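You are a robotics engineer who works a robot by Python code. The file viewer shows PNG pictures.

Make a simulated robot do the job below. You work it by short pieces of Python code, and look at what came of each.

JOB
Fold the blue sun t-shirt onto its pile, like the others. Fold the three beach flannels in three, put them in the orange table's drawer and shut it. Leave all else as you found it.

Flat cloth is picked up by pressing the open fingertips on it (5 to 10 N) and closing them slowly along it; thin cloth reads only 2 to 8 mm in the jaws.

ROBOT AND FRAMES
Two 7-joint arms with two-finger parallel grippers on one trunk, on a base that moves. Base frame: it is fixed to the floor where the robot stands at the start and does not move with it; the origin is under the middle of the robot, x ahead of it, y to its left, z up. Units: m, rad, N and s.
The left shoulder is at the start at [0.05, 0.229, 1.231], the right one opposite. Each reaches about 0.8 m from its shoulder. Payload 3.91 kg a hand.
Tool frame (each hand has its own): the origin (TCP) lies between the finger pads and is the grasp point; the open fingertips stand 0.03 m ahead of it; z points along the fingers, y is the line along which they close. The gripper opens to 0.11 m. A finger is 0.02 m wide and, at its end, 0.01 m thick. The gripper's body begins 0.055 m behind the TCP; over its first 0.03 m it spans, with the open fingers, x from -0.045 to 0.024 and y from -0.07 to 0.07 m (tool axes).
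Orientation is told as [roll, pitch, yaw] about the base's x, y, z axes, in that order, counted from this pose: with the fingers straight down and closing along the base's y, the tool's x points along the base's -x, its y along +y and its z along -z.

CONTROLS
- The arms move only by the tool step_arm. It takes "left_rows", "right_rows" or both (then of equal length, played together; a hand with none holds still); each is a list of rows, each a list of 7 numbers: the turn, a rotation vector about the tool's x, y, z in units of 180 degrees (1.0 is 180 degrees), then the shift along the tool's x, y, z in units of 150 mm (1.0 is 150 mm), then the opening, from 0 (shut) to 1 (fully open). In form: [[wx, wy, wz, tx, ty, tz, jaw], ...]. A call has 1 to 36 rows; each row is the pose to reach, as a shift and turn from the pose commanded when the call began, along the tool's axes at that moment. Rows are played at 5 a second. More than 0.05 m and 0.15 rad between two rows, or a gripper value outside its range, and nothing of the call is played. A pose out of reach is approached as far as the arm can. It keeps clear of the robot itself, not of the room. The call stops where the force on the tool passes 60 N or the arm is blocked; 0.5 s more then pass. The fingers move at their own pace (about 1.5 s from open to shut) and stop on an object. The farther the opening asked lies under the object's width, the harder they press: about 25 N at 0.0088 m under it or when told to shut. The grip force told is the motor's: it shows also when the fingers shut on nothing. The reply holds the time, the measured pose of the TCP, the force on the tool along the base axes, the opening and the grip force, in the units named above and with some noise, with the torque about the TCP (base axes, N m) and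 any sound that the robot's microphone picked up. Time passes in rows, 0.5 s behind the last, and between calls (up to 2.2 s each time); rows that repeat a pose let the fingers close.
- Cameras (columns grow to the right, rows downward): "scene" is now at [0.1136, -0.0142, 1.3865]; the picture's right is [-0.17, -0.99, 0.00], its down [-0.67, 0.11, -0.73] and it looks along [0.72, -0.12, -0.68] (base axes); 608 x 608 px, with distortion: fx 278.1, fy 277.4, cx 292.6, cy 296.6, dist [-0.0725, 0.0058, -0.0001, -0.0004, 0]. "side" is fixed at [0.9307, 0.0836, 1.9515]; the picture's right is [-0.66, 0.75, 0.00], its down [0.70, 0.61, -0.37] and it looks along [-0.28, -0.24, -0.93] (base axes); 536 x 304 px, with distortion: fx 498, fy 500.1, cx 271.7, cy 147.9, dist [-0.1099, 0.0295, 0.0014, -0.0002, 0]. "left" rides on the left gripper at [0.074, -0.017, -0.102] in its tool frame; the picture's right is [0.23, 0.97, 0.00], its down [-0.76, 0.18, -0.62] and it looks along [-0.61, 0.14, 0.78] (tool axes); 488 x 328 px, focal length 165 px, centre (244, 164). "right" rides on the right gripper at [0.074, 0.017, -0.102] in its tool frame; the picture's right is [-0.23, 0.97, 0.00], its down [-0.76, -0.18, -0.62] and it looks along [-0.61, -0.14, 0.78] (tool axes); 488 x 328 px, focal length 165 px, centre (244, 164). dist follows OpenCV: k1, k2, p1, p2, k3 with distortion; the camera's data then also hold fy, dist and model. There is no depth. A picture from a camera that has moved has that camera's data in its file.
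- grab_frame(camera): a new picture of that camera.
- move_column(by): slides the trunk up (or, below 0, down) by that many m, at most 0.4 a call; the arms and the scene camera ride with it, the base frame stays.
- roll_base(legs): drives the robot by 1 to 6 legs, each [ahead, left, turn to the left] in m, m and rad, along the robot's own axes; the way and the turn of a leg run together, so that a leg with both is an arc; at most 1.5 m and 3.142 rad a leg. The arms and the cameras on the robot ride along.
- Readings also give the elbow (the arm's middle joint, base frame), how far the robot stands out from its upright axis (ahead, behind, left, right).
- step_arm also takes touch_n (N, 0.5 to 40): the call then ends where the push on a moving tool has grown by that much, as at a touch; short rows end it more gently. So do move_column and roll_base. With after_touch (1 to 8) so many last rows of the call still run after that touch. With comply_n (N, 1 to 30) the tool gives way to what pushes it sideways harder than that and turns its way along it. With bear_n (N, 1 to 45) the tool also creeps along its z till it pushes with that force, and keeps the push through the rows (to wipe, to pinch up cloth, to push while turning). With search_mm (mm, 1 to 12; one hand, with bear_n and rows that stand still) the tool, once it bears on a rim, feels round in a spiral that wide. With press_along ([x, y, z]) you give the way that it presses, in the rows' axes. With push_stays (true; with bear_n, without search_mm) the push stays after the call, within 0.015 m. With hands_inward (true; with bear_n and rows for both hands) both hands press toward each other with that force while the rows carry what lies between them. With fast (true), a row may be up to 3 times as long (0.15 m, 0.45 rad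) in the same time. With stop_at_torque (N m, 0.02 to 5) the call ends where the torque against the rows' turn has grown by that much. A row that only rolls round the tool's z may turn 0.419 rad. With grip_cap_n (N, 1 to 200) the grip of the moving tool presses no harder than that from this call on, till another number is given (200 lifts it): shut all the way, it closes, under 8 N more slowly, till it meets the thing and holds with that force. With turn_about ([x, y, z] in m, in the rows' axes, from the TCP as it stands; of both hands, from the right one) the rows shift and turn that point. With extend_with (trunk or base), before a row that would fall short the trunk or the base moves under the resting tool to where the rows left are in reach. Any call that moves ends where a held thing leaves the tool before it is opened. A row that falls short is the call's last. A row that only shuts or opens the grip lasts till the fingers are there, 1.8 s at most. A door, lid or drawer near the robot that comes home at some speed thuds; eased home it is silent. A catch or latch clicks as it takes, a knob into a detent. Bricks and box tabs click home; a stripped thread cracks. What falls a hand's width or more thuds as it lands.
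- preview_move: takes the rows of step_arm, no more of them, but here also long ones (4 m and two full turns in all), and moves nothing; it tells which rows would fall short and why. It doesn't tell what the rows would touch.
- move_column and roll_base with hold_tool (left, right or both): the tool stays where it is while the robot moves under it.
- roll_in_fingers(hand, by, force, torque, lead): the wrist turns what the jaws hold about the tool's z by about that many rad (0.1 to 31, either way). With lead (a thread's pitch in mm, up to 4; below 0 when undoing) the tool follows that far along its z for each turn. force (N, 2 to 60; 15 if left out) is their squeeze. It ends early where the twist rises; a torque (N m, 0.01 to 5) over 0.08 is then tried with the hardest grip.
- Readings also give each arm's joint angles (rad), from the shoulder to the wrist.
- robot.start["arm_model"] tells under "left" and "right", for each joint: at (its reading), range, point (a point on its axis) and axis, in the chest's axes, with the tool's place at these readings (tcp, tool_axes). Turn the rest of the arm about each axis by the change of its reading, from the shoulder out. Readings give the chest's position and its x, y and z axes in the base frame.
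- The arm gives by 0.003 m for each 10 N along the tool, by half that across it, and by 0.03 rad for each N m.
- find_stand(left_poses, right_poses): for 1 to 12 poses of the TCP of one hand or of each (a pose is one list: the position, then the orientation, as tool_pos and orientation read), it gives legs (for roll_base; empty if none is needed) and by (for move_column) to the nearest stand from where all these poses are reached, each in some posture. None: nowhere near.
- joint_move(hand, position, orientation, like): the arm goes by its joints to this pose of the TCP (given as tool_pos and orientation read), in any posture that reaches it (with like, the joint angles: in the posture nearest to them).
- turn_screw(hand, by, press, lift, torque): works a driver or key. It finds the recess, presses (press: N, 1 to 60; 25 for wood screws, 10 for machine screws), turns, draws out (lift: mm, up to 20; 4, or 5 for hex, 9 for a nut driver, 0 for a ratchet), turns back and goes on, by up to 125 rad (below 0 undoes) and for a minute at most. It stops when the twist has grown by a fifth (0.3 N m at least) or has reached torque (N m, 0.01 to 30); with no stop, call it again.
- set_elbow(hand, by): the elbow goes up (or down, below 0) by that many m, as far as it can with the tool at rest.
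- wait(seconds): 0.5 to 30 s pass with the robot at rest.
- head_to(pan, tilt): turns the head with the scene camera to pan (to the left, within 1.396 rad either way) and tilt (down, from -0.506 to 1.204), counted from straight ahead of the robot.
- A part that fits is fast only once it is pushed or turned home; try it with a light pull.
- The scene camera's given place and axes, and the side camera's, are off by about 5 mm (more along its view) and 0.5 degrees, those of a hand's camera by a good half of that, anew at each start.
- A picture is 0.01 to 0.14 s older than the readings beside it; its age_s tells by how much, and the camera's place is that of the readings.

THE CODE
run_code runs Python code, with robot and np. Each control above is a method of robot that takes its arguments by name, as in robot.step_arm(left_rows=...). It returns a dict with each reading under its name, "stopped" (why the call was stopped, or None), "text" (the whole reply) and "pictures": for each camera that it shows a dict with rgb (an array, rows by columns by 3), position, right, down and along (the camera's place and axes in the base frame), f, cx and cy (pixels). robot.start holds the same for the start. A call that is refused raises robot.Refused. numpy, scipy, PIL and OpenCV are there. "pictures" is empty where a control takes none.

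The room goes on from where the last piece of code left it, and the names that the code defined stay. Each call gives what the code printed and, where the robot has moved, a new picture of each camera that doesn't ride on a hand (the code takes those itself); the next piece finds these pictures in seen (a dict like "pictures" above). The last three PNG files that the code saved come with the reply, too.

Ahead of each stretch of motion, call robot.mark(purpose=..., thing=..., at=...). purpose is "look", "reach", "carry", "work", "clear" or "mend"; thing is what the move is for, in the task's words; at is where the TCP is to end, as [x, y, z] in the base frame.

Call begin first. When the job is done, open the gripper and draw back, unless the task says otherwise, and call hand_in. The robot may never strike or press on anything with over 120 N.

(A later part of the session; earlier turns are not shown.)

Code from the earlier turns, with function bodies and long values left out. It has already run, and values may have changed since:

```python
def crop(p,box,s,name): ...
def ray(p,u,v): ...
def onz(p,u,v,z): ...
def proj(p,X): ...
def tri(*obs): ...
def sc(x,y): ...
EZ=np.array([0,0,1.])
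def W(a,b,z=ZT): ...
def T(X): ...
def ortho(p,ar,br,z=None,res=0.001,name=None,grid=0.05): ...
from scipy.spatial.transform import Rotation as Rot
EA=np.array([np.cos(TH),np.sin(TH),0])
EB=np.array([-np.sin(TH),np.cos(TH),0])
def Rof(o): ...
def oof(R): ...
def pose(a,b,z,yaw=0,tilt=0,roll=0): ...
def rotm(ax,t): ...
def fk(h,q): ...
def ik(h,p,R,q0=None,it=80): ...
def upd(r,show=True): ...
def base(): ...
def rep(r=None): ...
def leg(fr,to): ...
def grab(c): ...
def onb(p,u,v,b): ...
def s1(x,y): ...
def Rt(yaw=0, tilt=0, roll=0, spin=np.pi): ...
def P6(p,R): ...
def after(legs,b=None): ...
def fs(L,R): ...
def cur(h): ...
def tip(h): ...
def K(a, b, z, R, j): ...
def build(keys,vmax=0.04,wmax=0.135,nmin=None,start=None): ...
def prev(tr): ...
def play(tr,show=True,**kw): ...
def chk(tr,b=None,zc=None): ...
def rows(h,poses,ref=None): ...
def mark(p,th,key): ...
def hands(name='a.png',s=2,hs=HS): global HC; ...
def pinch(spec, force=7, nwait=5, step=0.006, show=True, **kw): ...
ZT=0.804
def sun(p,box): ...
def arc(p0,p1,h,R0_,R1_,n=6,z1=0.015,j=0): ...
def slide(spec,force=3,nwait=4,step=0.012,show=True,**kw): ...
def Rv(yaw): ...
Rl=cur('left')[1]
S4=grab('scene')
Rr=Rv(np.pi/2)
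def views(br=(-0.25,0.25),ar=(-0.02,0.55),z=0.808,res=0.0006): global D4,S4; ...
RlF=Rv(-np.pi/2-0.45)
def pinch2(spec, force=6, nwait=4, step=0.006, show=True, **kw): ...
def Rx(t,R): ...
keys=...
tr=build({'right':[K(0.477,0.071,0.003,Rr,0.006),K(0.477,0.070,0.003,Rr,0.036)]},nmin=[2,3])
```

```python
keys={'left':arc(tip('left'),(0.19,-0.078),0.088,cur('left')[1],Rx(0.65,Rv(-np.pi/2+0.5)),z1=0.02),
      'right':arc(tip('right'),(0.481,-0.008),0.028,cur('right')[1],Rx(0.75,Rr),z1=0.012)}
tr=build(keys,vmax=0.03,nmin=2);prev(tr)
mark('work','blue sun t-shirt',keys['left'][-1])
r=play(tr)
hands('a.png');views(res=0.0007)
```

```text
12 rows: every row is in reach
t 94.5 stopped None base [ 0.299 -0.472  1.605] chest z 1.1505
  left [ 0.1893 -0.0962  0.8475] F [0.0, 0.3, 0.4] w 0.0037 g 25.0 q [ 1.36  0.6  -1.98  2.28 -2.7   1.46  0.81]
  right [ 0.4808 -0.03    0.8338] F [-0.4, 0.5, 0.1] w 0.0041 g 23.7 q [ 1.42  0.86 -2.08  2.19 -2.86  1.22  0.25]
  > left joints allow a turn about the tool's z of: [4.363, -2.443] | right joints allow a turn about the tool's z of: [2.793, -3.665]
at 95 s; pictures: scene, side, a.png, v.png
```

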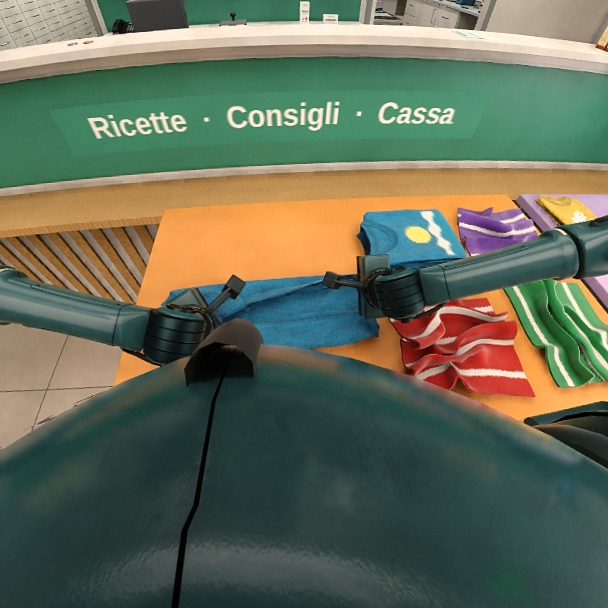

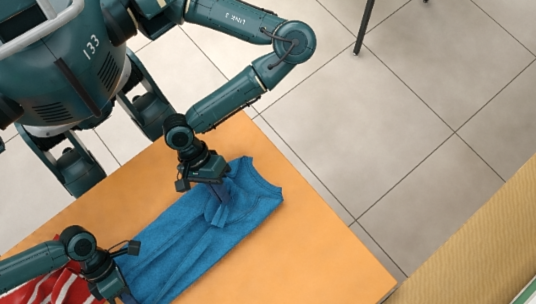

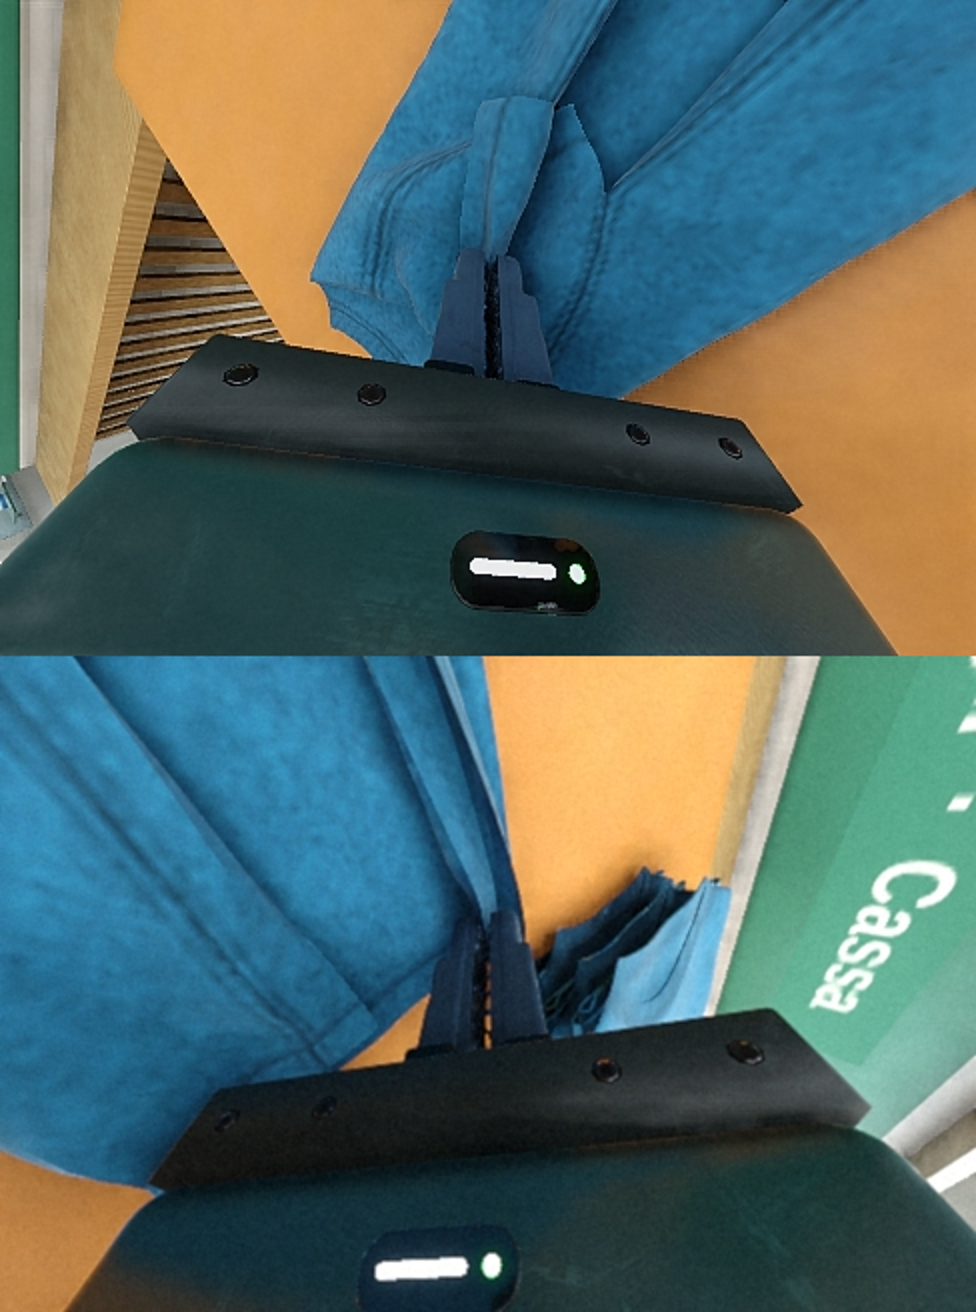

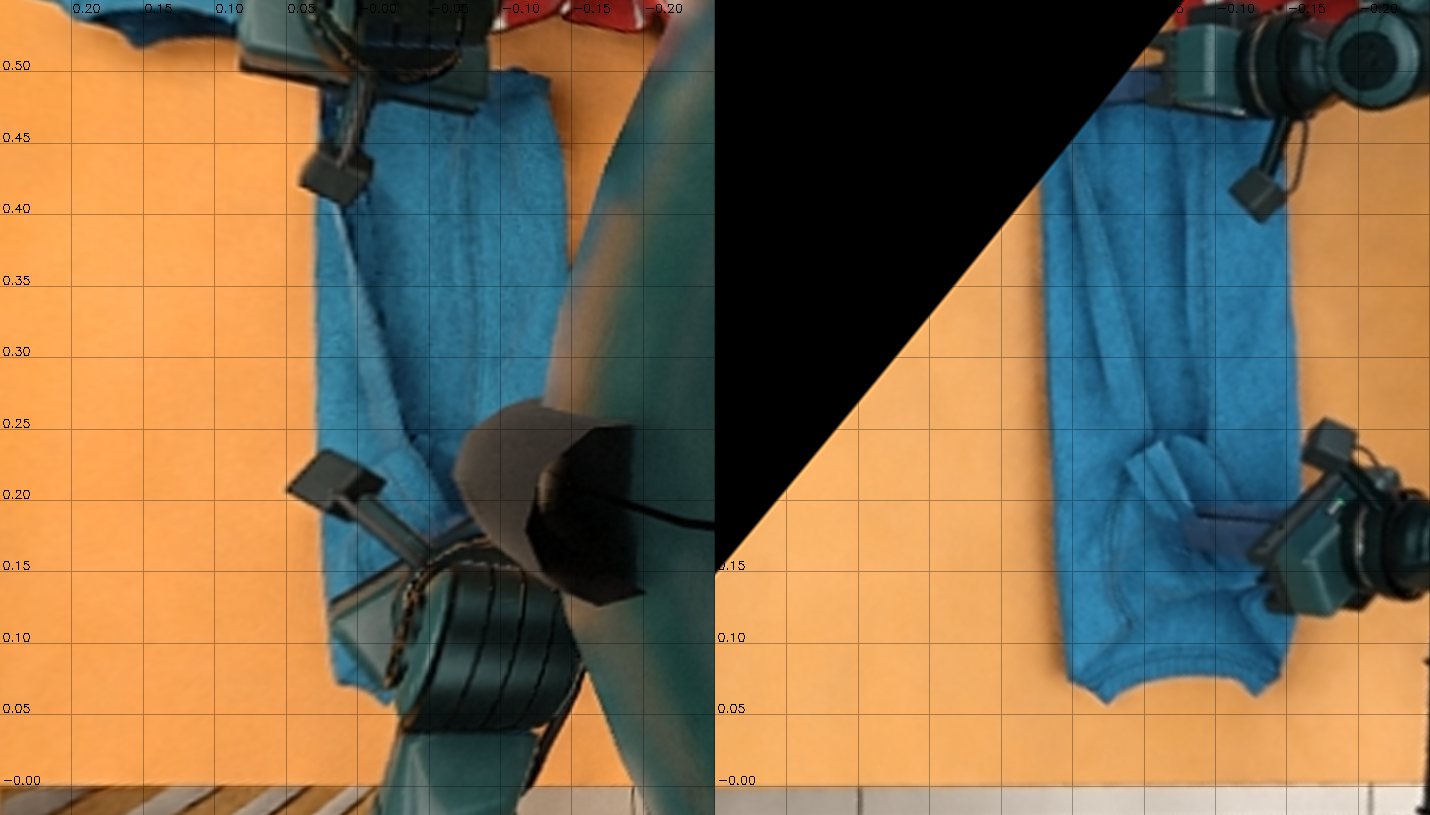

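```python
Ra,Rb=cur('left')[1],cur('right')[1]
keys={'left':[K(0.19,-0.082,0.027,Ra,0.028),K(0.19,-0.105,0.04,Rx(0.55,Rv(-np.pi/2+0.5)),0.032),K(0.17,-0.115,0.11,Rx(0.2,Rv(-np.pi/2+0.5)),0.036)],
      'right':[K(0.481,-0.013,0.018,Rb,0.028),K(0.481,-0.045,0.028,Rx(0.65,Rr),0.032),K(0.485,-0.06,0.10,Rx(0.25,Rr),0.036)]}
tr=build(keys,vmax=0.03,nmin=[4,2,2]);prev(tr)
mark('clear','blue sun t-shirt',keys['left'][-1])
r=play(tr)
hands('a.png');views(res=0.0007)
```

```text
9 rows: every row is in reach
t 97.2 stopped None base [ 0.299 -0.472  1.605] chest z 1.1515
  left [ 0.171  -0.1209  0.9449] F [-0.2, -0.1, -0.1] w 0.035 g 0.1 q [ 1.6   0.72 -1.68  2.28 -1.81  1.48  0.47]
  right [ 0.4863 -0.0665  0.9341] F [-0.1, 0.2, -0.2] w 0.036 g 0.2 q [ 1.76  0.95 -1.91  2.22 -1.84  1.3  -0.22]
  > left joints allow a turn about the tool's z of: [3.491, -2.618] | right joints allow a turn about the tool's z of: [3.316, -2.793]
at 97 s; pictures: scene, side, a.png, v.png
```

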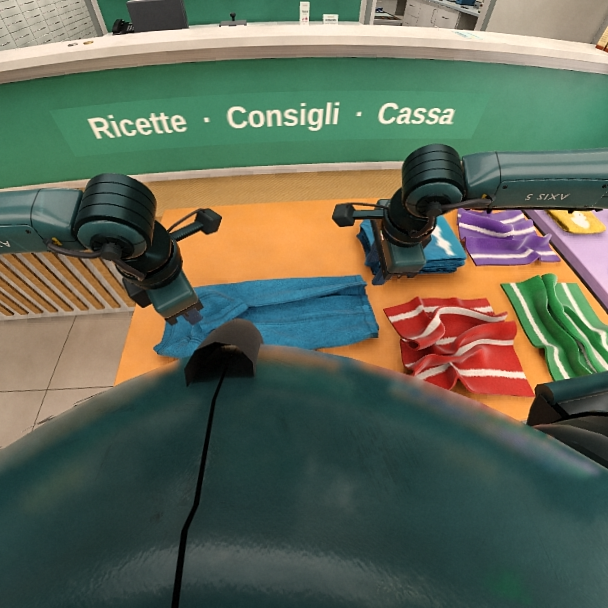

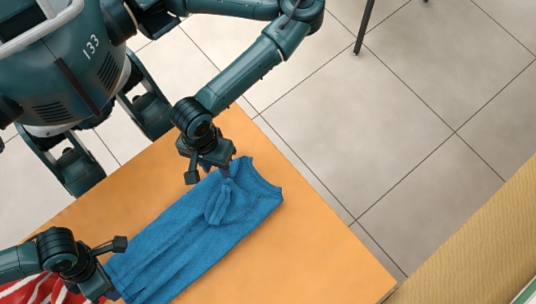

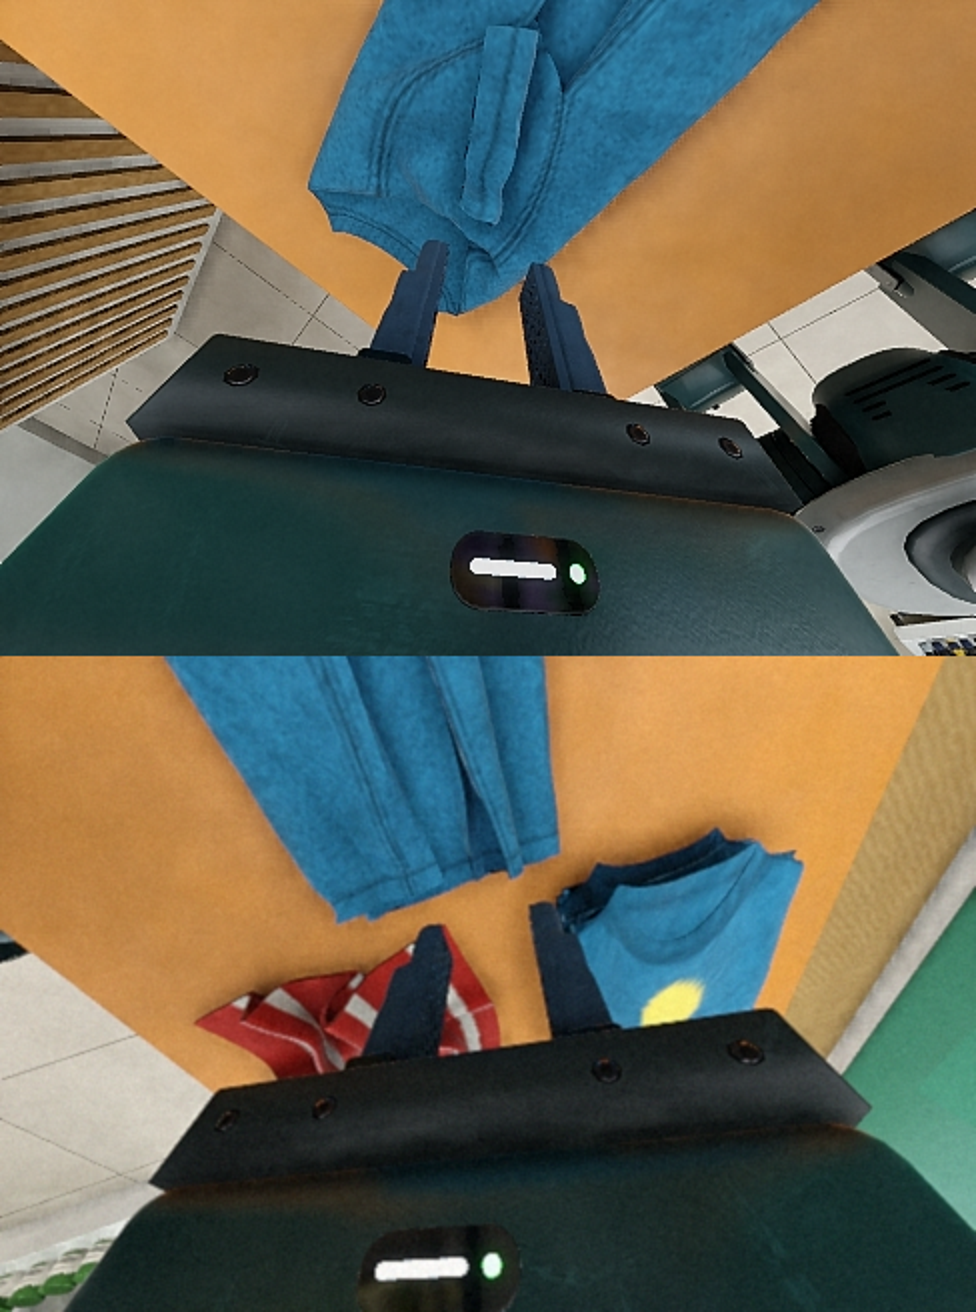

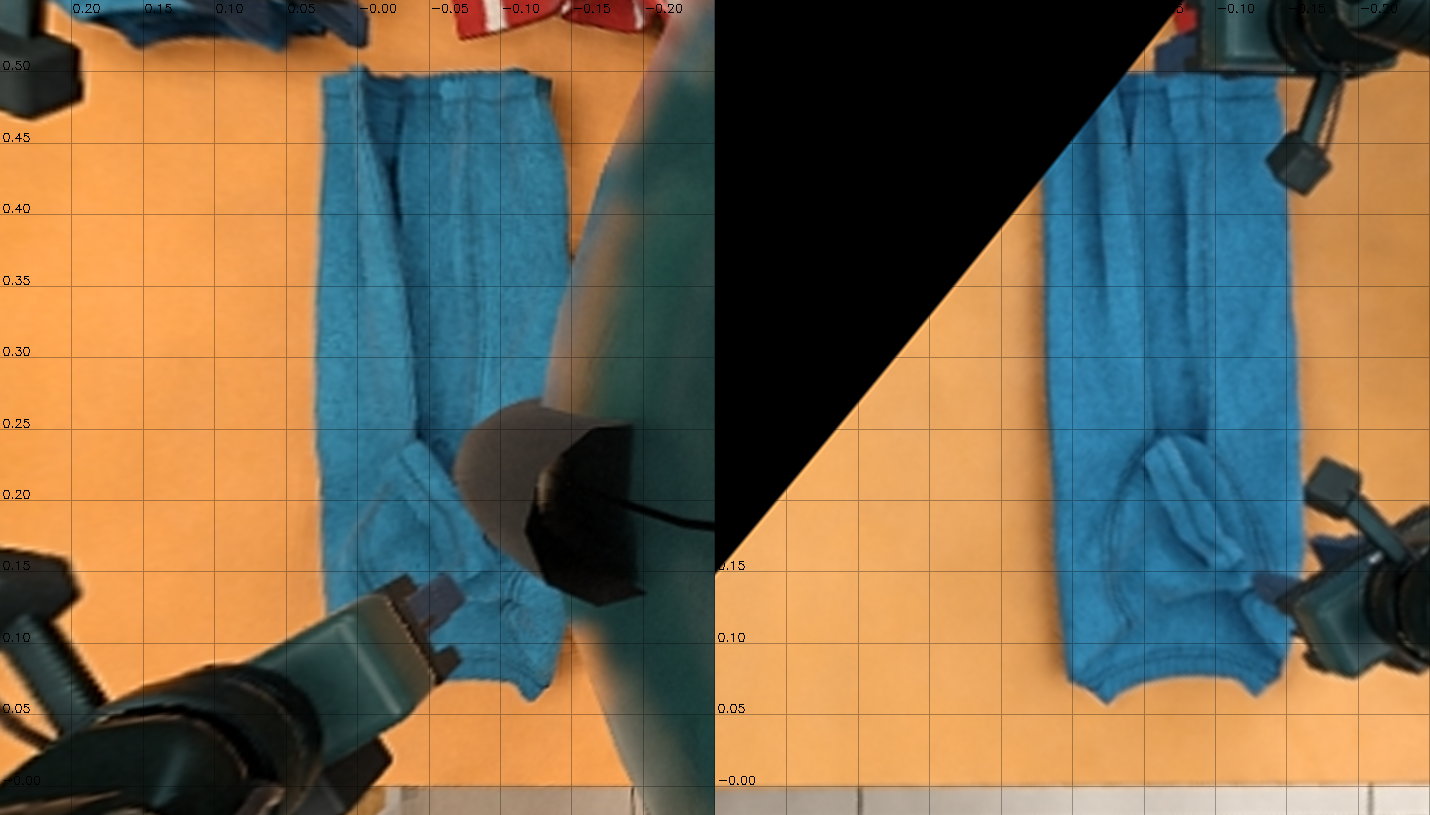

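```python
Rs=Rv(-np.pi/2)
keys={'left':[K(0.168,-0.09,0.07,Rx(0.05,Rv(-np.pi/2+0.15)),0.075),K(0.168,-0.075,0.018,Rs,0.1)],
      'right':[K(0.54,-0.10,0.14,Rx(0.1,Rv(1.3)),0.036),K(0.62,-0.14,0.17,Rv(1.0),0.036)]}
tr=build(keys,vmax=[0.035,0.03],nmin=[3,3]);prev(tr)
mark('reach','blue sun t-shirt',keys['left'][-1])
r=play(tr,show=False)
robot.mark(purpose='work',thing='blue sun t-shirt',at=[float(x) for x in W(0.05,-0.075,0.838)])
r=slide({'left':(-0.115,0.0)},force=4,nwait=5,step=0.014);print(tip('left'))
hands('a.png');views(ar=(-0.1,0.55),res=0.0007)
```

```text
7 rows: every row is in reach
t 102.5 stopped None base [ 0.299 -0.472  1.605] chest z 1.1508
  left [ 0.053  -0.0748  0.8374] F [1.3, -0.1, 3.0] w 0.1003 g 0.0 q [ 1.45  0.95 -1.83  1.95 -1.78  1.26 -0.57]
  right [ 0.6201 -0.1411  1.003 ] F [-0.2, 0.1, -0.1] w 0.036 g 0.1 q [ 1.98  1.45 -1.84  2.28 -1.44  1.64 -0.14]
  > left joints allow a turn about the tool's z of: [2.443, -3.491]
[ 0.05295756 -0.07469345  0.80740006]
at 103 s; pictures: scene, side, a.png, v.png
```

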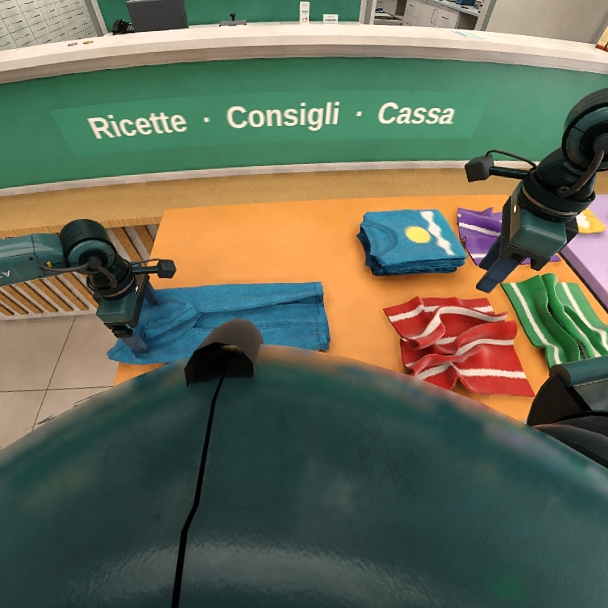

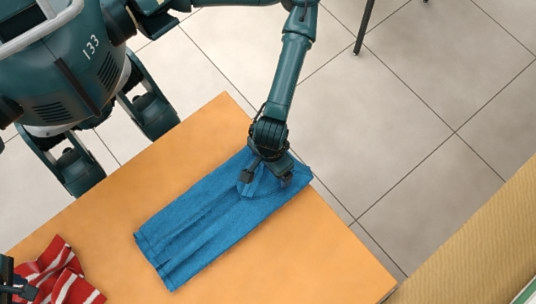

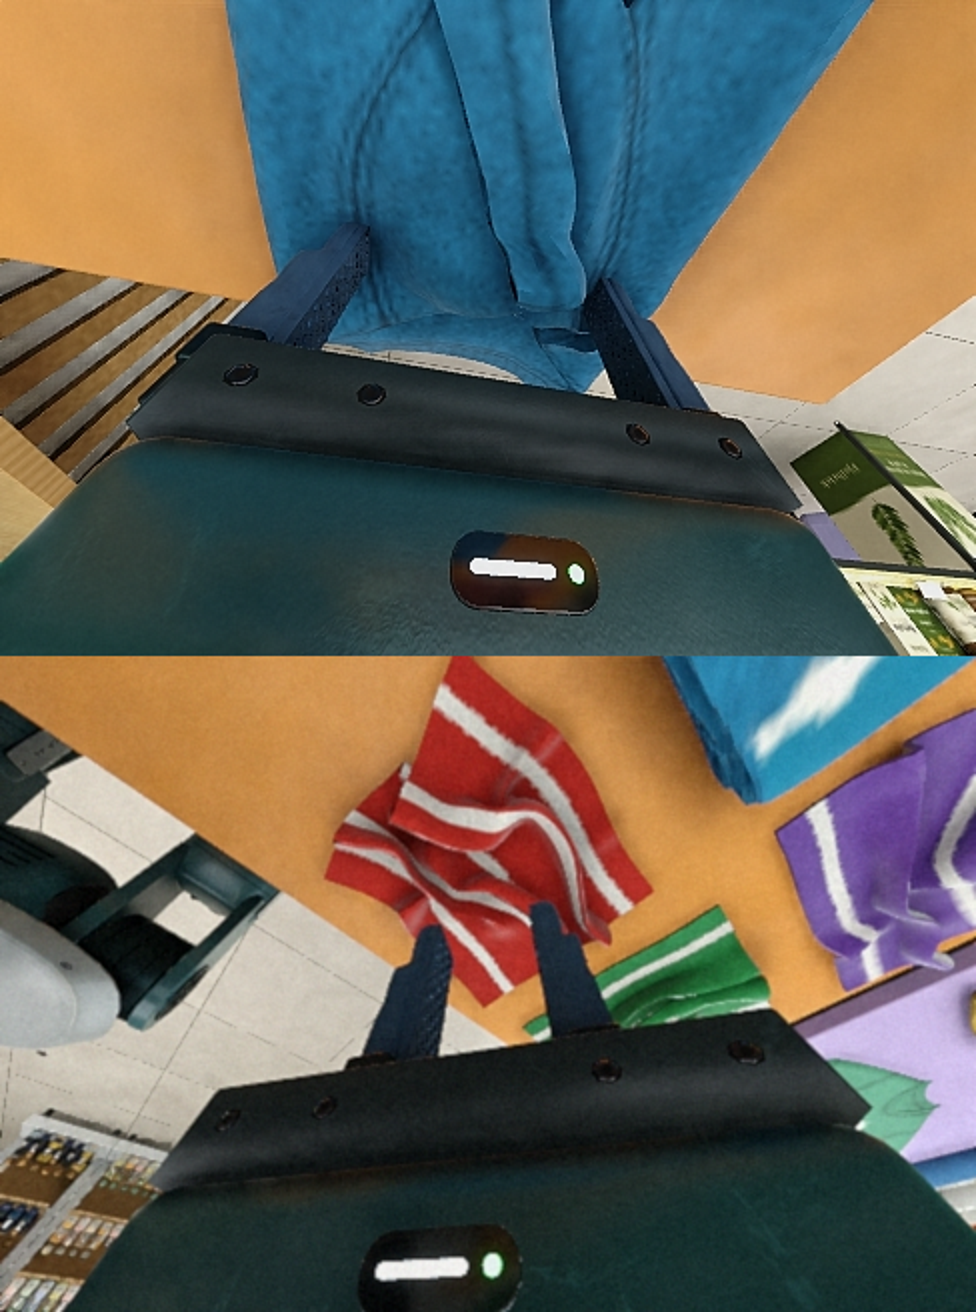

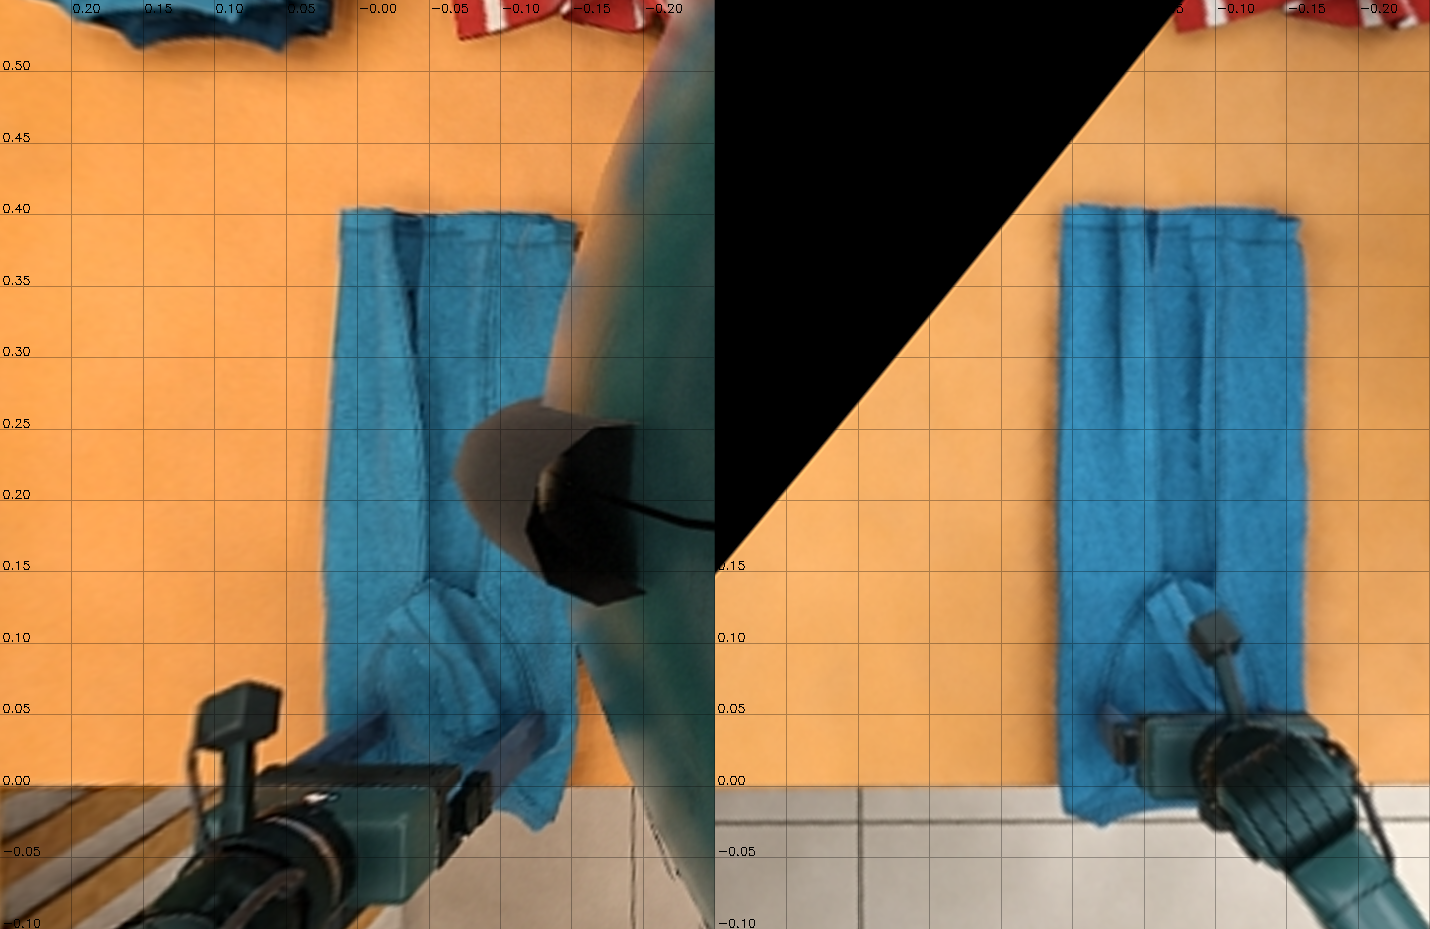

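```python
robot.mark(purpose='work',thing='blue sun t-shirt',at=[float(x) for x in W(0.02,-0.075,0.838)])
r=slide({'left':(-0.032,0.0)},force=4,nwait=1,step=0.012,show=False)
D5=grab('side')
o=ortho(D5,(0.3,0.45),(-0.12,-0.09),res=0.001,z=0.809,grid=0).astype(int).mean(1)
ah=0.45-0.001*np.argmax(o[:,2]>o[:,0]);print('hem at',ah)
keys={'left':[K(0.026,-0.075,0.045,Rs,0.095),K(0.2,-0.075,0.08,Rv(-0.7),0.06),K(ah-0.032,-0.074,0.055,Rv(-0.05),0.04),K(ah-0.028,-0.074,0.016,Rv(0),0.04)]}
tr=build(keys,vmax=[0.03,0.04,0.04,0.025]);prev(tr)
mark('reach','blue sun t-shirt',keys['left'][-1])
r=play(tr)
hands('a.png',hs=['left']);views(ar=(-0.1,0.45),res=0.0007)
ortho(HC['left'],(0.28,0.44),(-0.16,0.02),name='c.png',res=0.0003,z=0.806,grid=0.02)
```

```text
hem at 0.372
16 rows: every row is in reach
t 107.9 stopped None base [ 0.299 -0.472  1.605] chest z 1.1534
  left [ 0.3442 -0.074   0.8478] F [-0.2, 0.1, 0.1] w 0.0398 g 0.0 q [ 1.39  0.09 -1.73  1.55 -1.75  1.4   1.46]
  right [ 0.6199 -0.1411  1.0032] F [-0.3, 0.4, 0.0] w 0.036 g 0.0 q [ 1.98  1.45 -1.85  2.28 -1.45  1.64 -0.14]
  > left joints allow a turn about the tool's z of: [4.363, -1.571]
at 108 s; pictures: scene, side, a.png, v.png, c.png
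```

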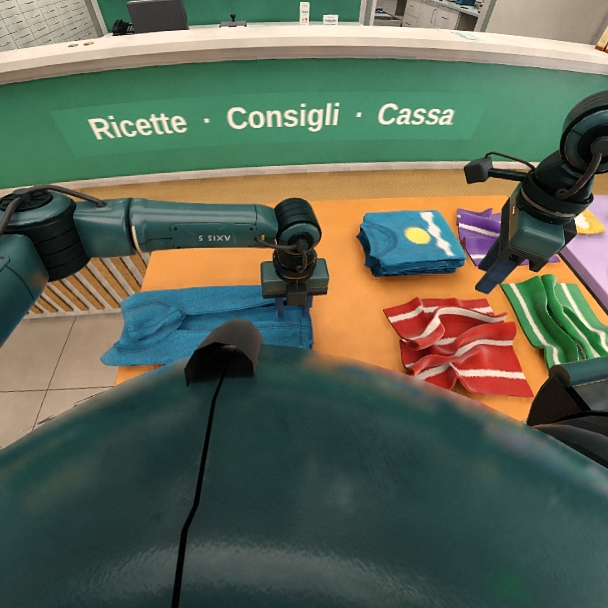

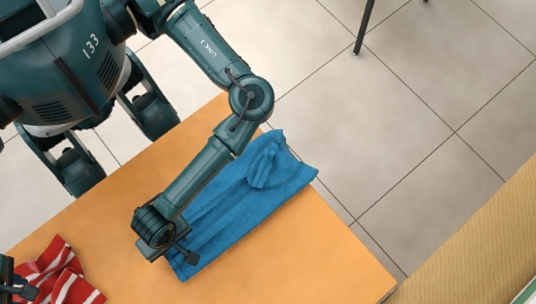

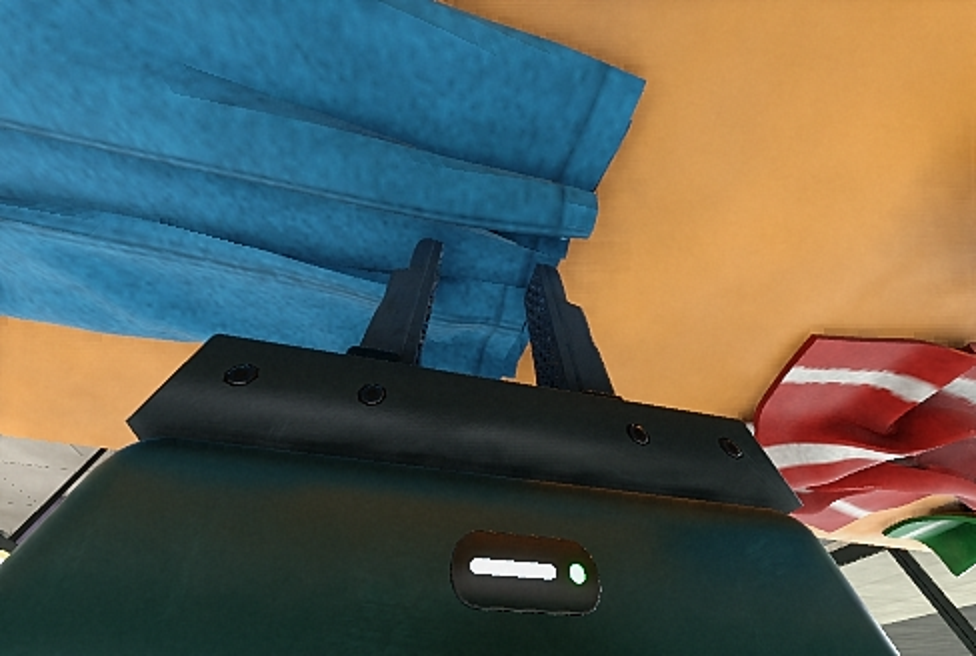

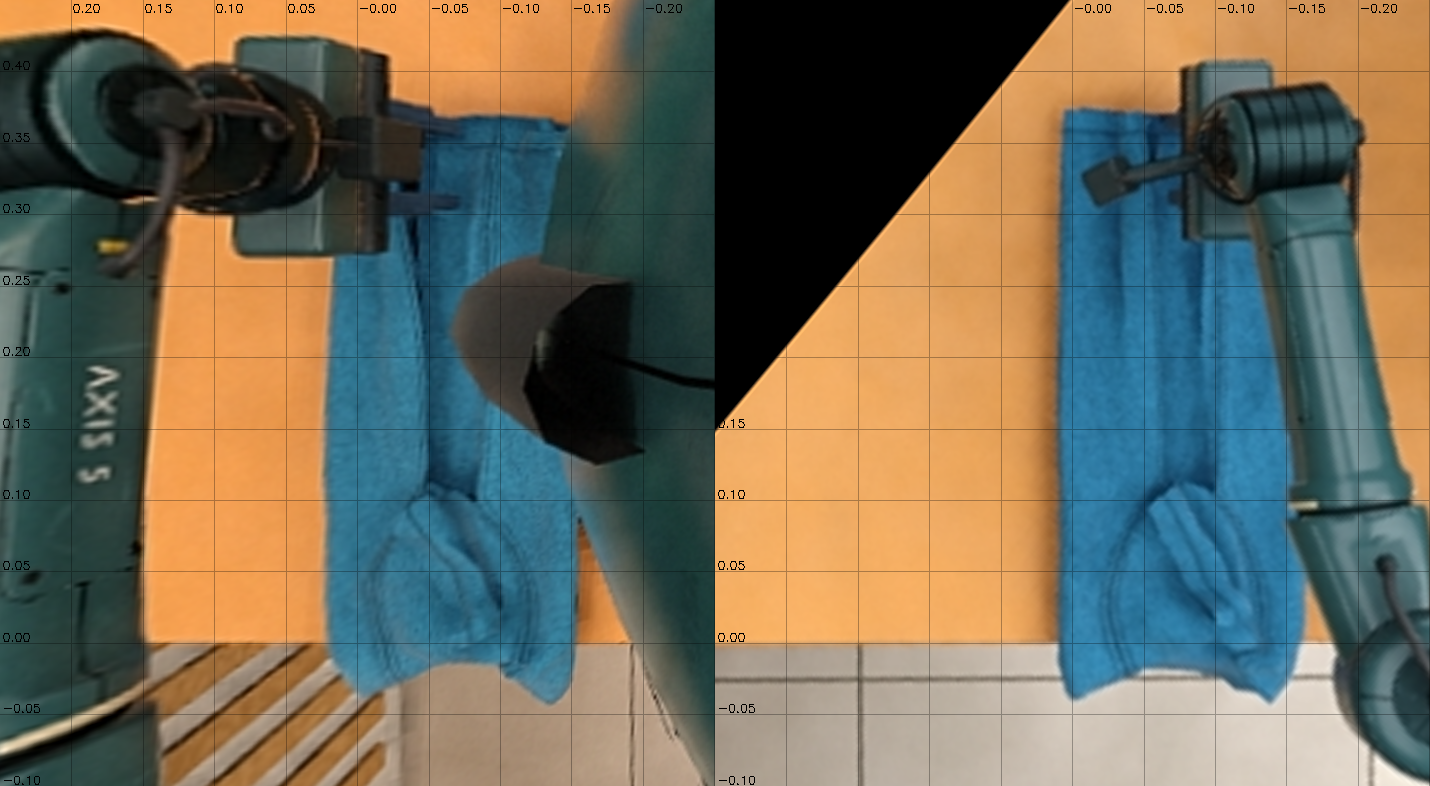

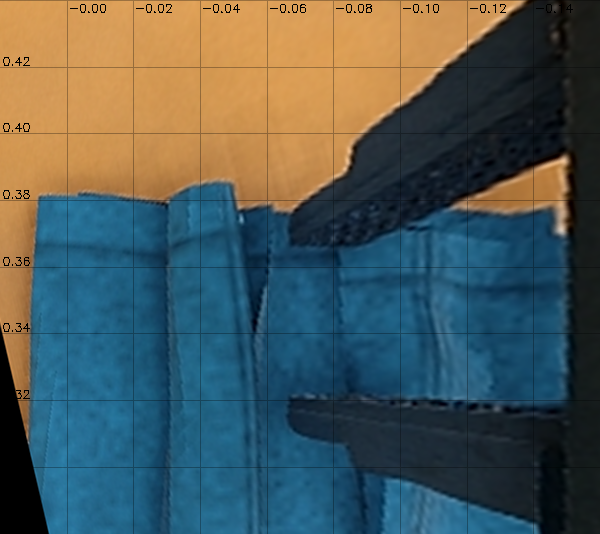

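```python
rep()
robot.mark(purpose='reach',thing='blue sun t-shirt',at=[float(x) for x in W(0.329,-0.075,0.834)])
r=pinch2({'left':([0,-0.001,-0.008],0.04,[-0.015,0])},force=8)
hands('a.png',hs=['left'])
```

```text
t 107.9 stopped None base [ 0.299 -0.472  1.605] chest z 1.1534
  left [ 0.3442 -0.074   0.8478] F [-0.2, 0.1, 0.1] w 0.0398 g 0.0 q [ 1.39  0.09 -1.73  1.55 -1.75  1.4   1.46]
  right [ 0.6199 -0.1411  1.0032] F [-0.3, 0.4, 0.0] w 0.036 g 0.0 q [ 1.98  1.45 -1.85  2.28 -1.45  1.64 -0.14]
t 110.7 stopped None base [ 0.299 -0.472  1.605] chest z 1.1534
  left [ 0.3316 -0.0748  0.8356] F [2.4, -0.6, 8.6] w 0.0078 g 3.2 q [ 1.37  0.13 -1.74  1.58 -1.78  1.37  1.45]
  right [ 0.6199 -0.1415  1.0032] F [-0.3, 0.1, -0.3] w 0.036 g 0.2 q [ 1.98  1.45 -1.85  2.28 -1.45  1.64 -0.14]
  > left joints allow a turn about the tool's z of: [4.363, -1.571]
left tip [ 0.3318 -0.0748  0.8056]
at 111 s; pictures: scene, side, a.png
```

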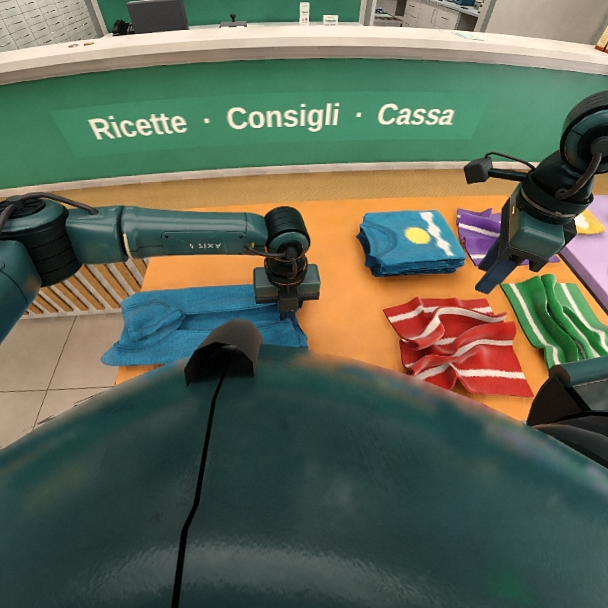

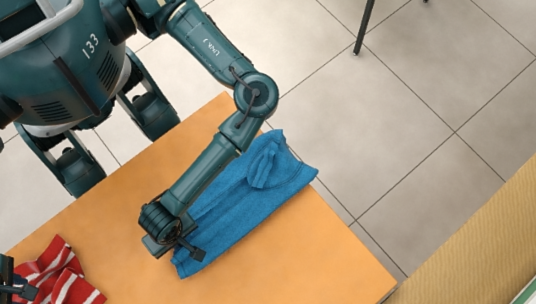

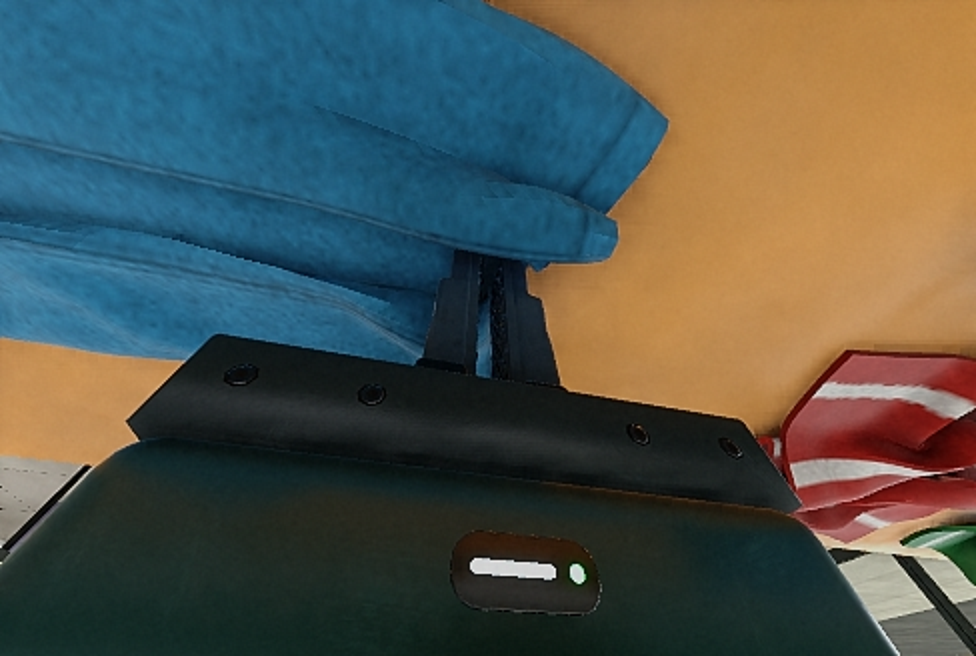

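```python
def Ry(t,R): return Rot.from_rotvec(-EB*t).as_matrix()@R   # t>0: fingers lean toward +a
ks=arc(tip('left'),(-0.006,-0.076),0.135,cur('left')[1],Ry(0.9,Rv(0)),z1=0.03,n=8)
prev(build({'left':ks},vmax=0.035))
tr=build({'left':ks[:6]},vmax=0.03,nmin=2)
mark('work','blue sun t-shirt',ks[-1])
r=play(tr)
hands('a.png');views(ar=(-0.1,0.45),res=0.0007)
crop(S4,(80,200,330,390),4,'c.png')
```

```text
16 rows: every row is in reach
t 115.0 stopped None base [ 0.299 -0.472  1.605] chest z 1.1534
  left [ 0.0219 -0.0766  0.9469] F [0.3, -0.4, -0.3] w 0.0041 g 24.6 q [ 1.19  1.31 -1.32  1.87 -1.08  1.19  0.37]
  right [ 0.62   -0.1411  1.0031] F [-0.1, 0.4, -0.2] w 0.036 g 0.1 q [ 1.98  1.45 -1.85  2.28 -1.45  1.64 -0.14]
  > left joints allow a turn about the tool's z of: [3.316, -2.618]
at 116 s; pictures: scene, side, a.png, v.png, c.png
```

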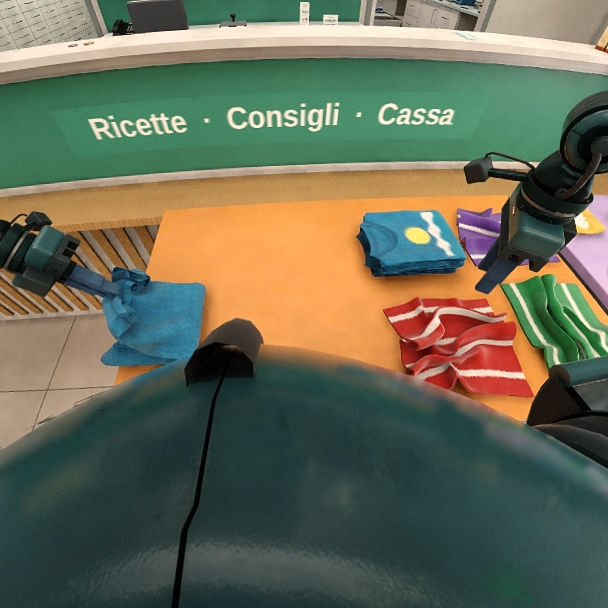

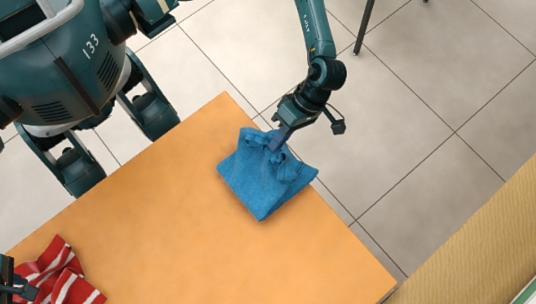

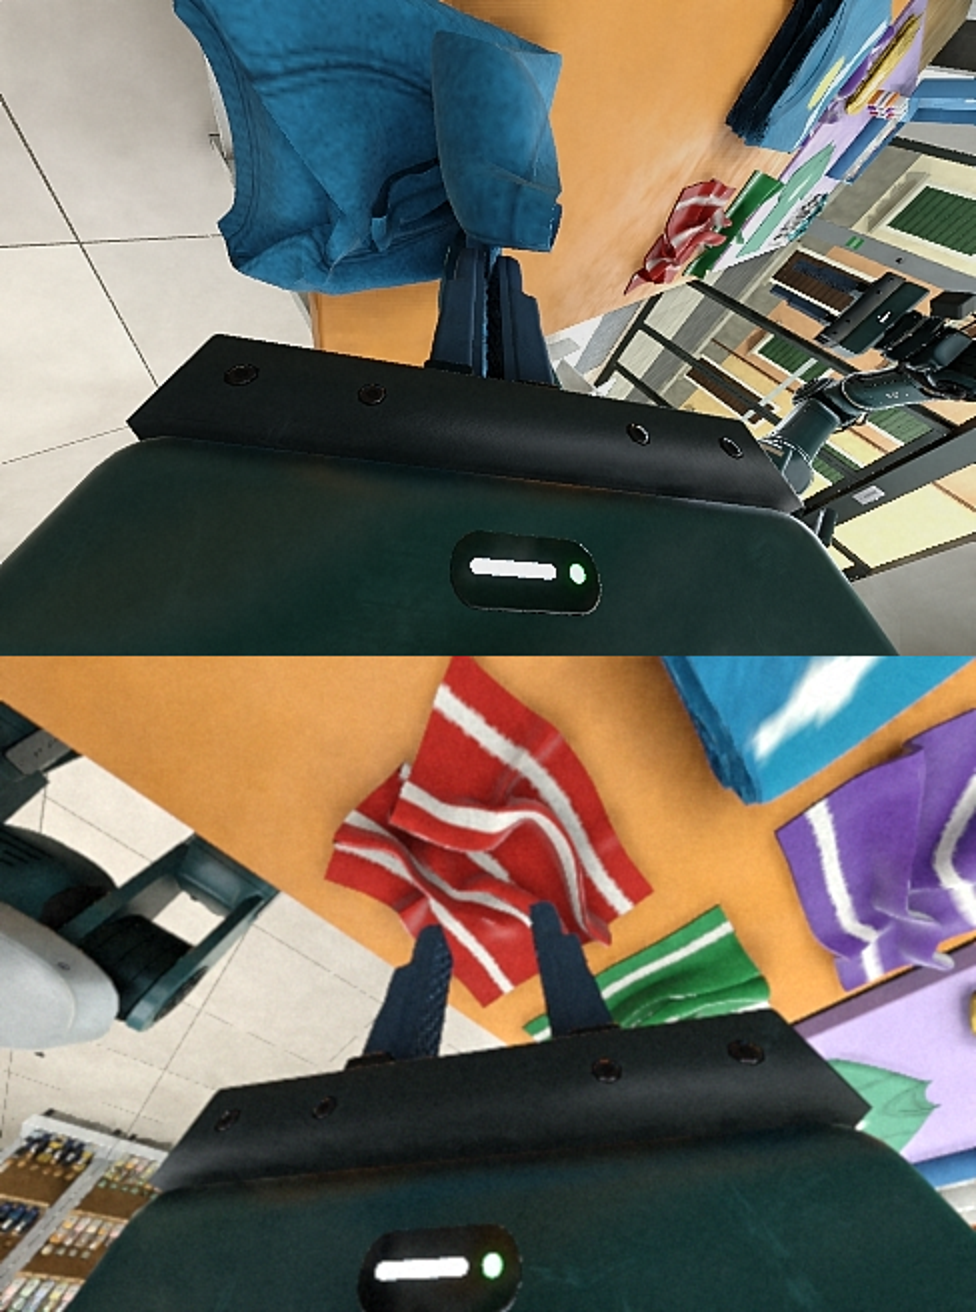

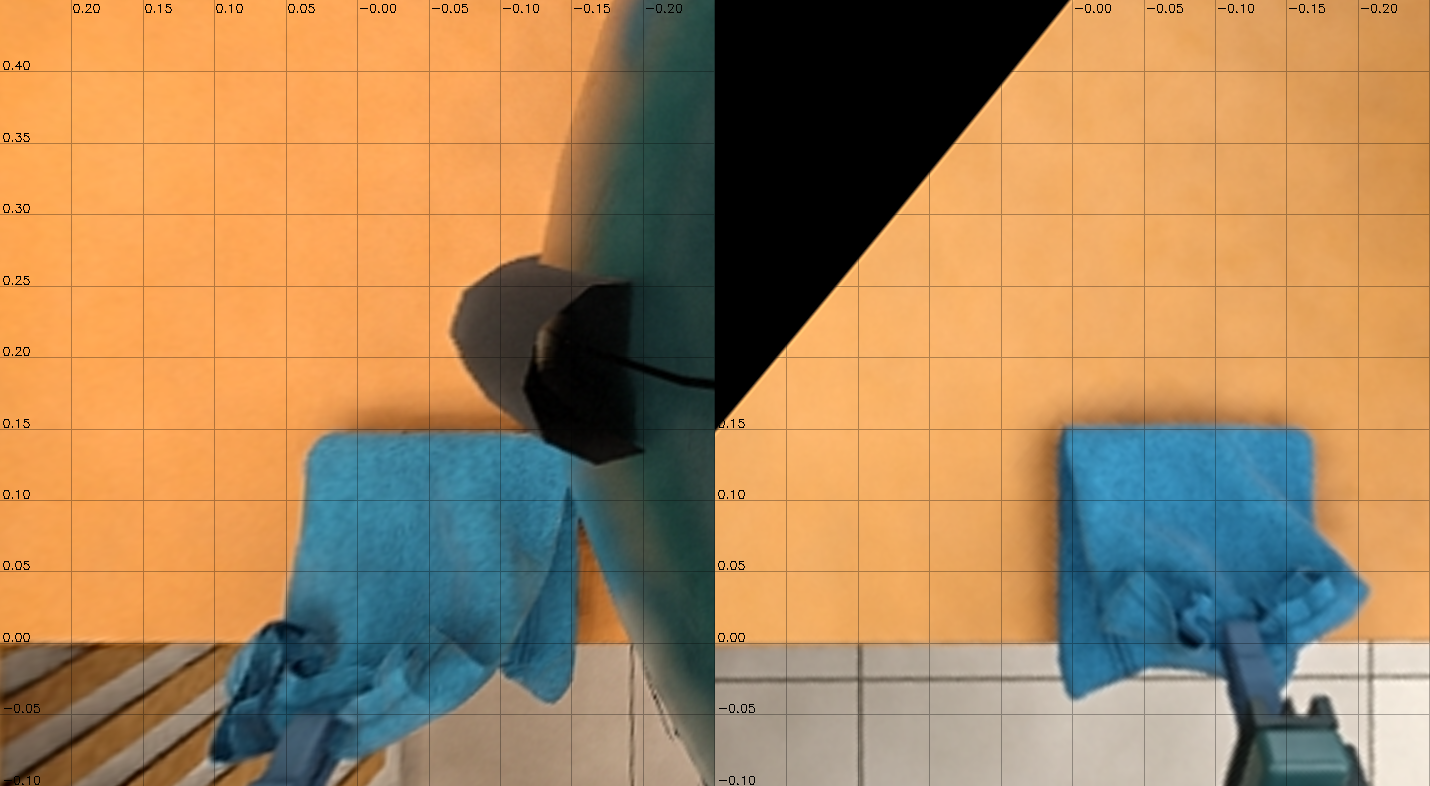

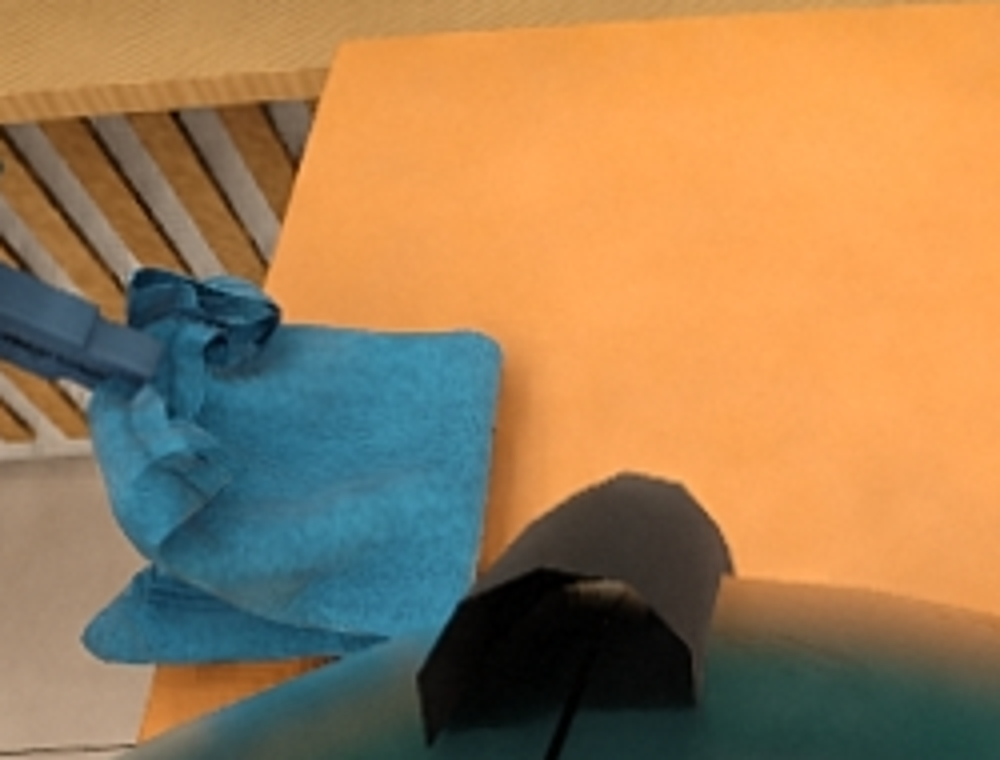

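```python
def KT(a,b,z,R,j): return (W(a,b,ZT+z),R,j)   # z of the tip's middle
keys={'left':[KT(0.012,-0.075,0.075,Ry(1.15,Rv(0)),0),KT(-0.004,-0.074,0.026,Ry(1.55,Rv(0)),0)]}
tr=build(keys,vmax=0.03,nmin=2);prev(tr);chk(tr)
mark('work','blue sun t-shirt',keys['left'][-1])
r=play(tr)
hands('a.png',hs=['left']);views(ar=(-0.15,0.3),res=0.0006)
crop(S4,(40,220,290,410),4,'c.png')
```

```text
7 rows: every row is in reach
left err 0.0002 at 6 wrist dist 0.41 0.56 
  qmin [ 0.72  0.98 -1.32  0.96 -0.94  1.15 -0.64] qmax [ 1.12  1.33 -1.3   1.8  -0.18  1.63  0.21]
t 117.4 stopped None base [ 0.299 -0.472  1.605] chest z 1.152
  left [-0.033  -0.0737  0.8303] F [0.0, -0.1, 0.1] w 0.0037 g 24.3 q [ 0.74  0.98 -1.33  0.94 -0.17  1.65 -0.64]
  right [ 0.62   -0.1411  1.0032] F [-0.1, 0.2, -0.1] w 0.036 g 0.1 q [ 1.98  1.45 -1.84  2.28 -1.45  1.64 -0.14]
  > left joints allow a turn about the tool's z of: [2.618, -3.84]
at 118 s; pictures: scene, side, a.png, v.png, c.png
```

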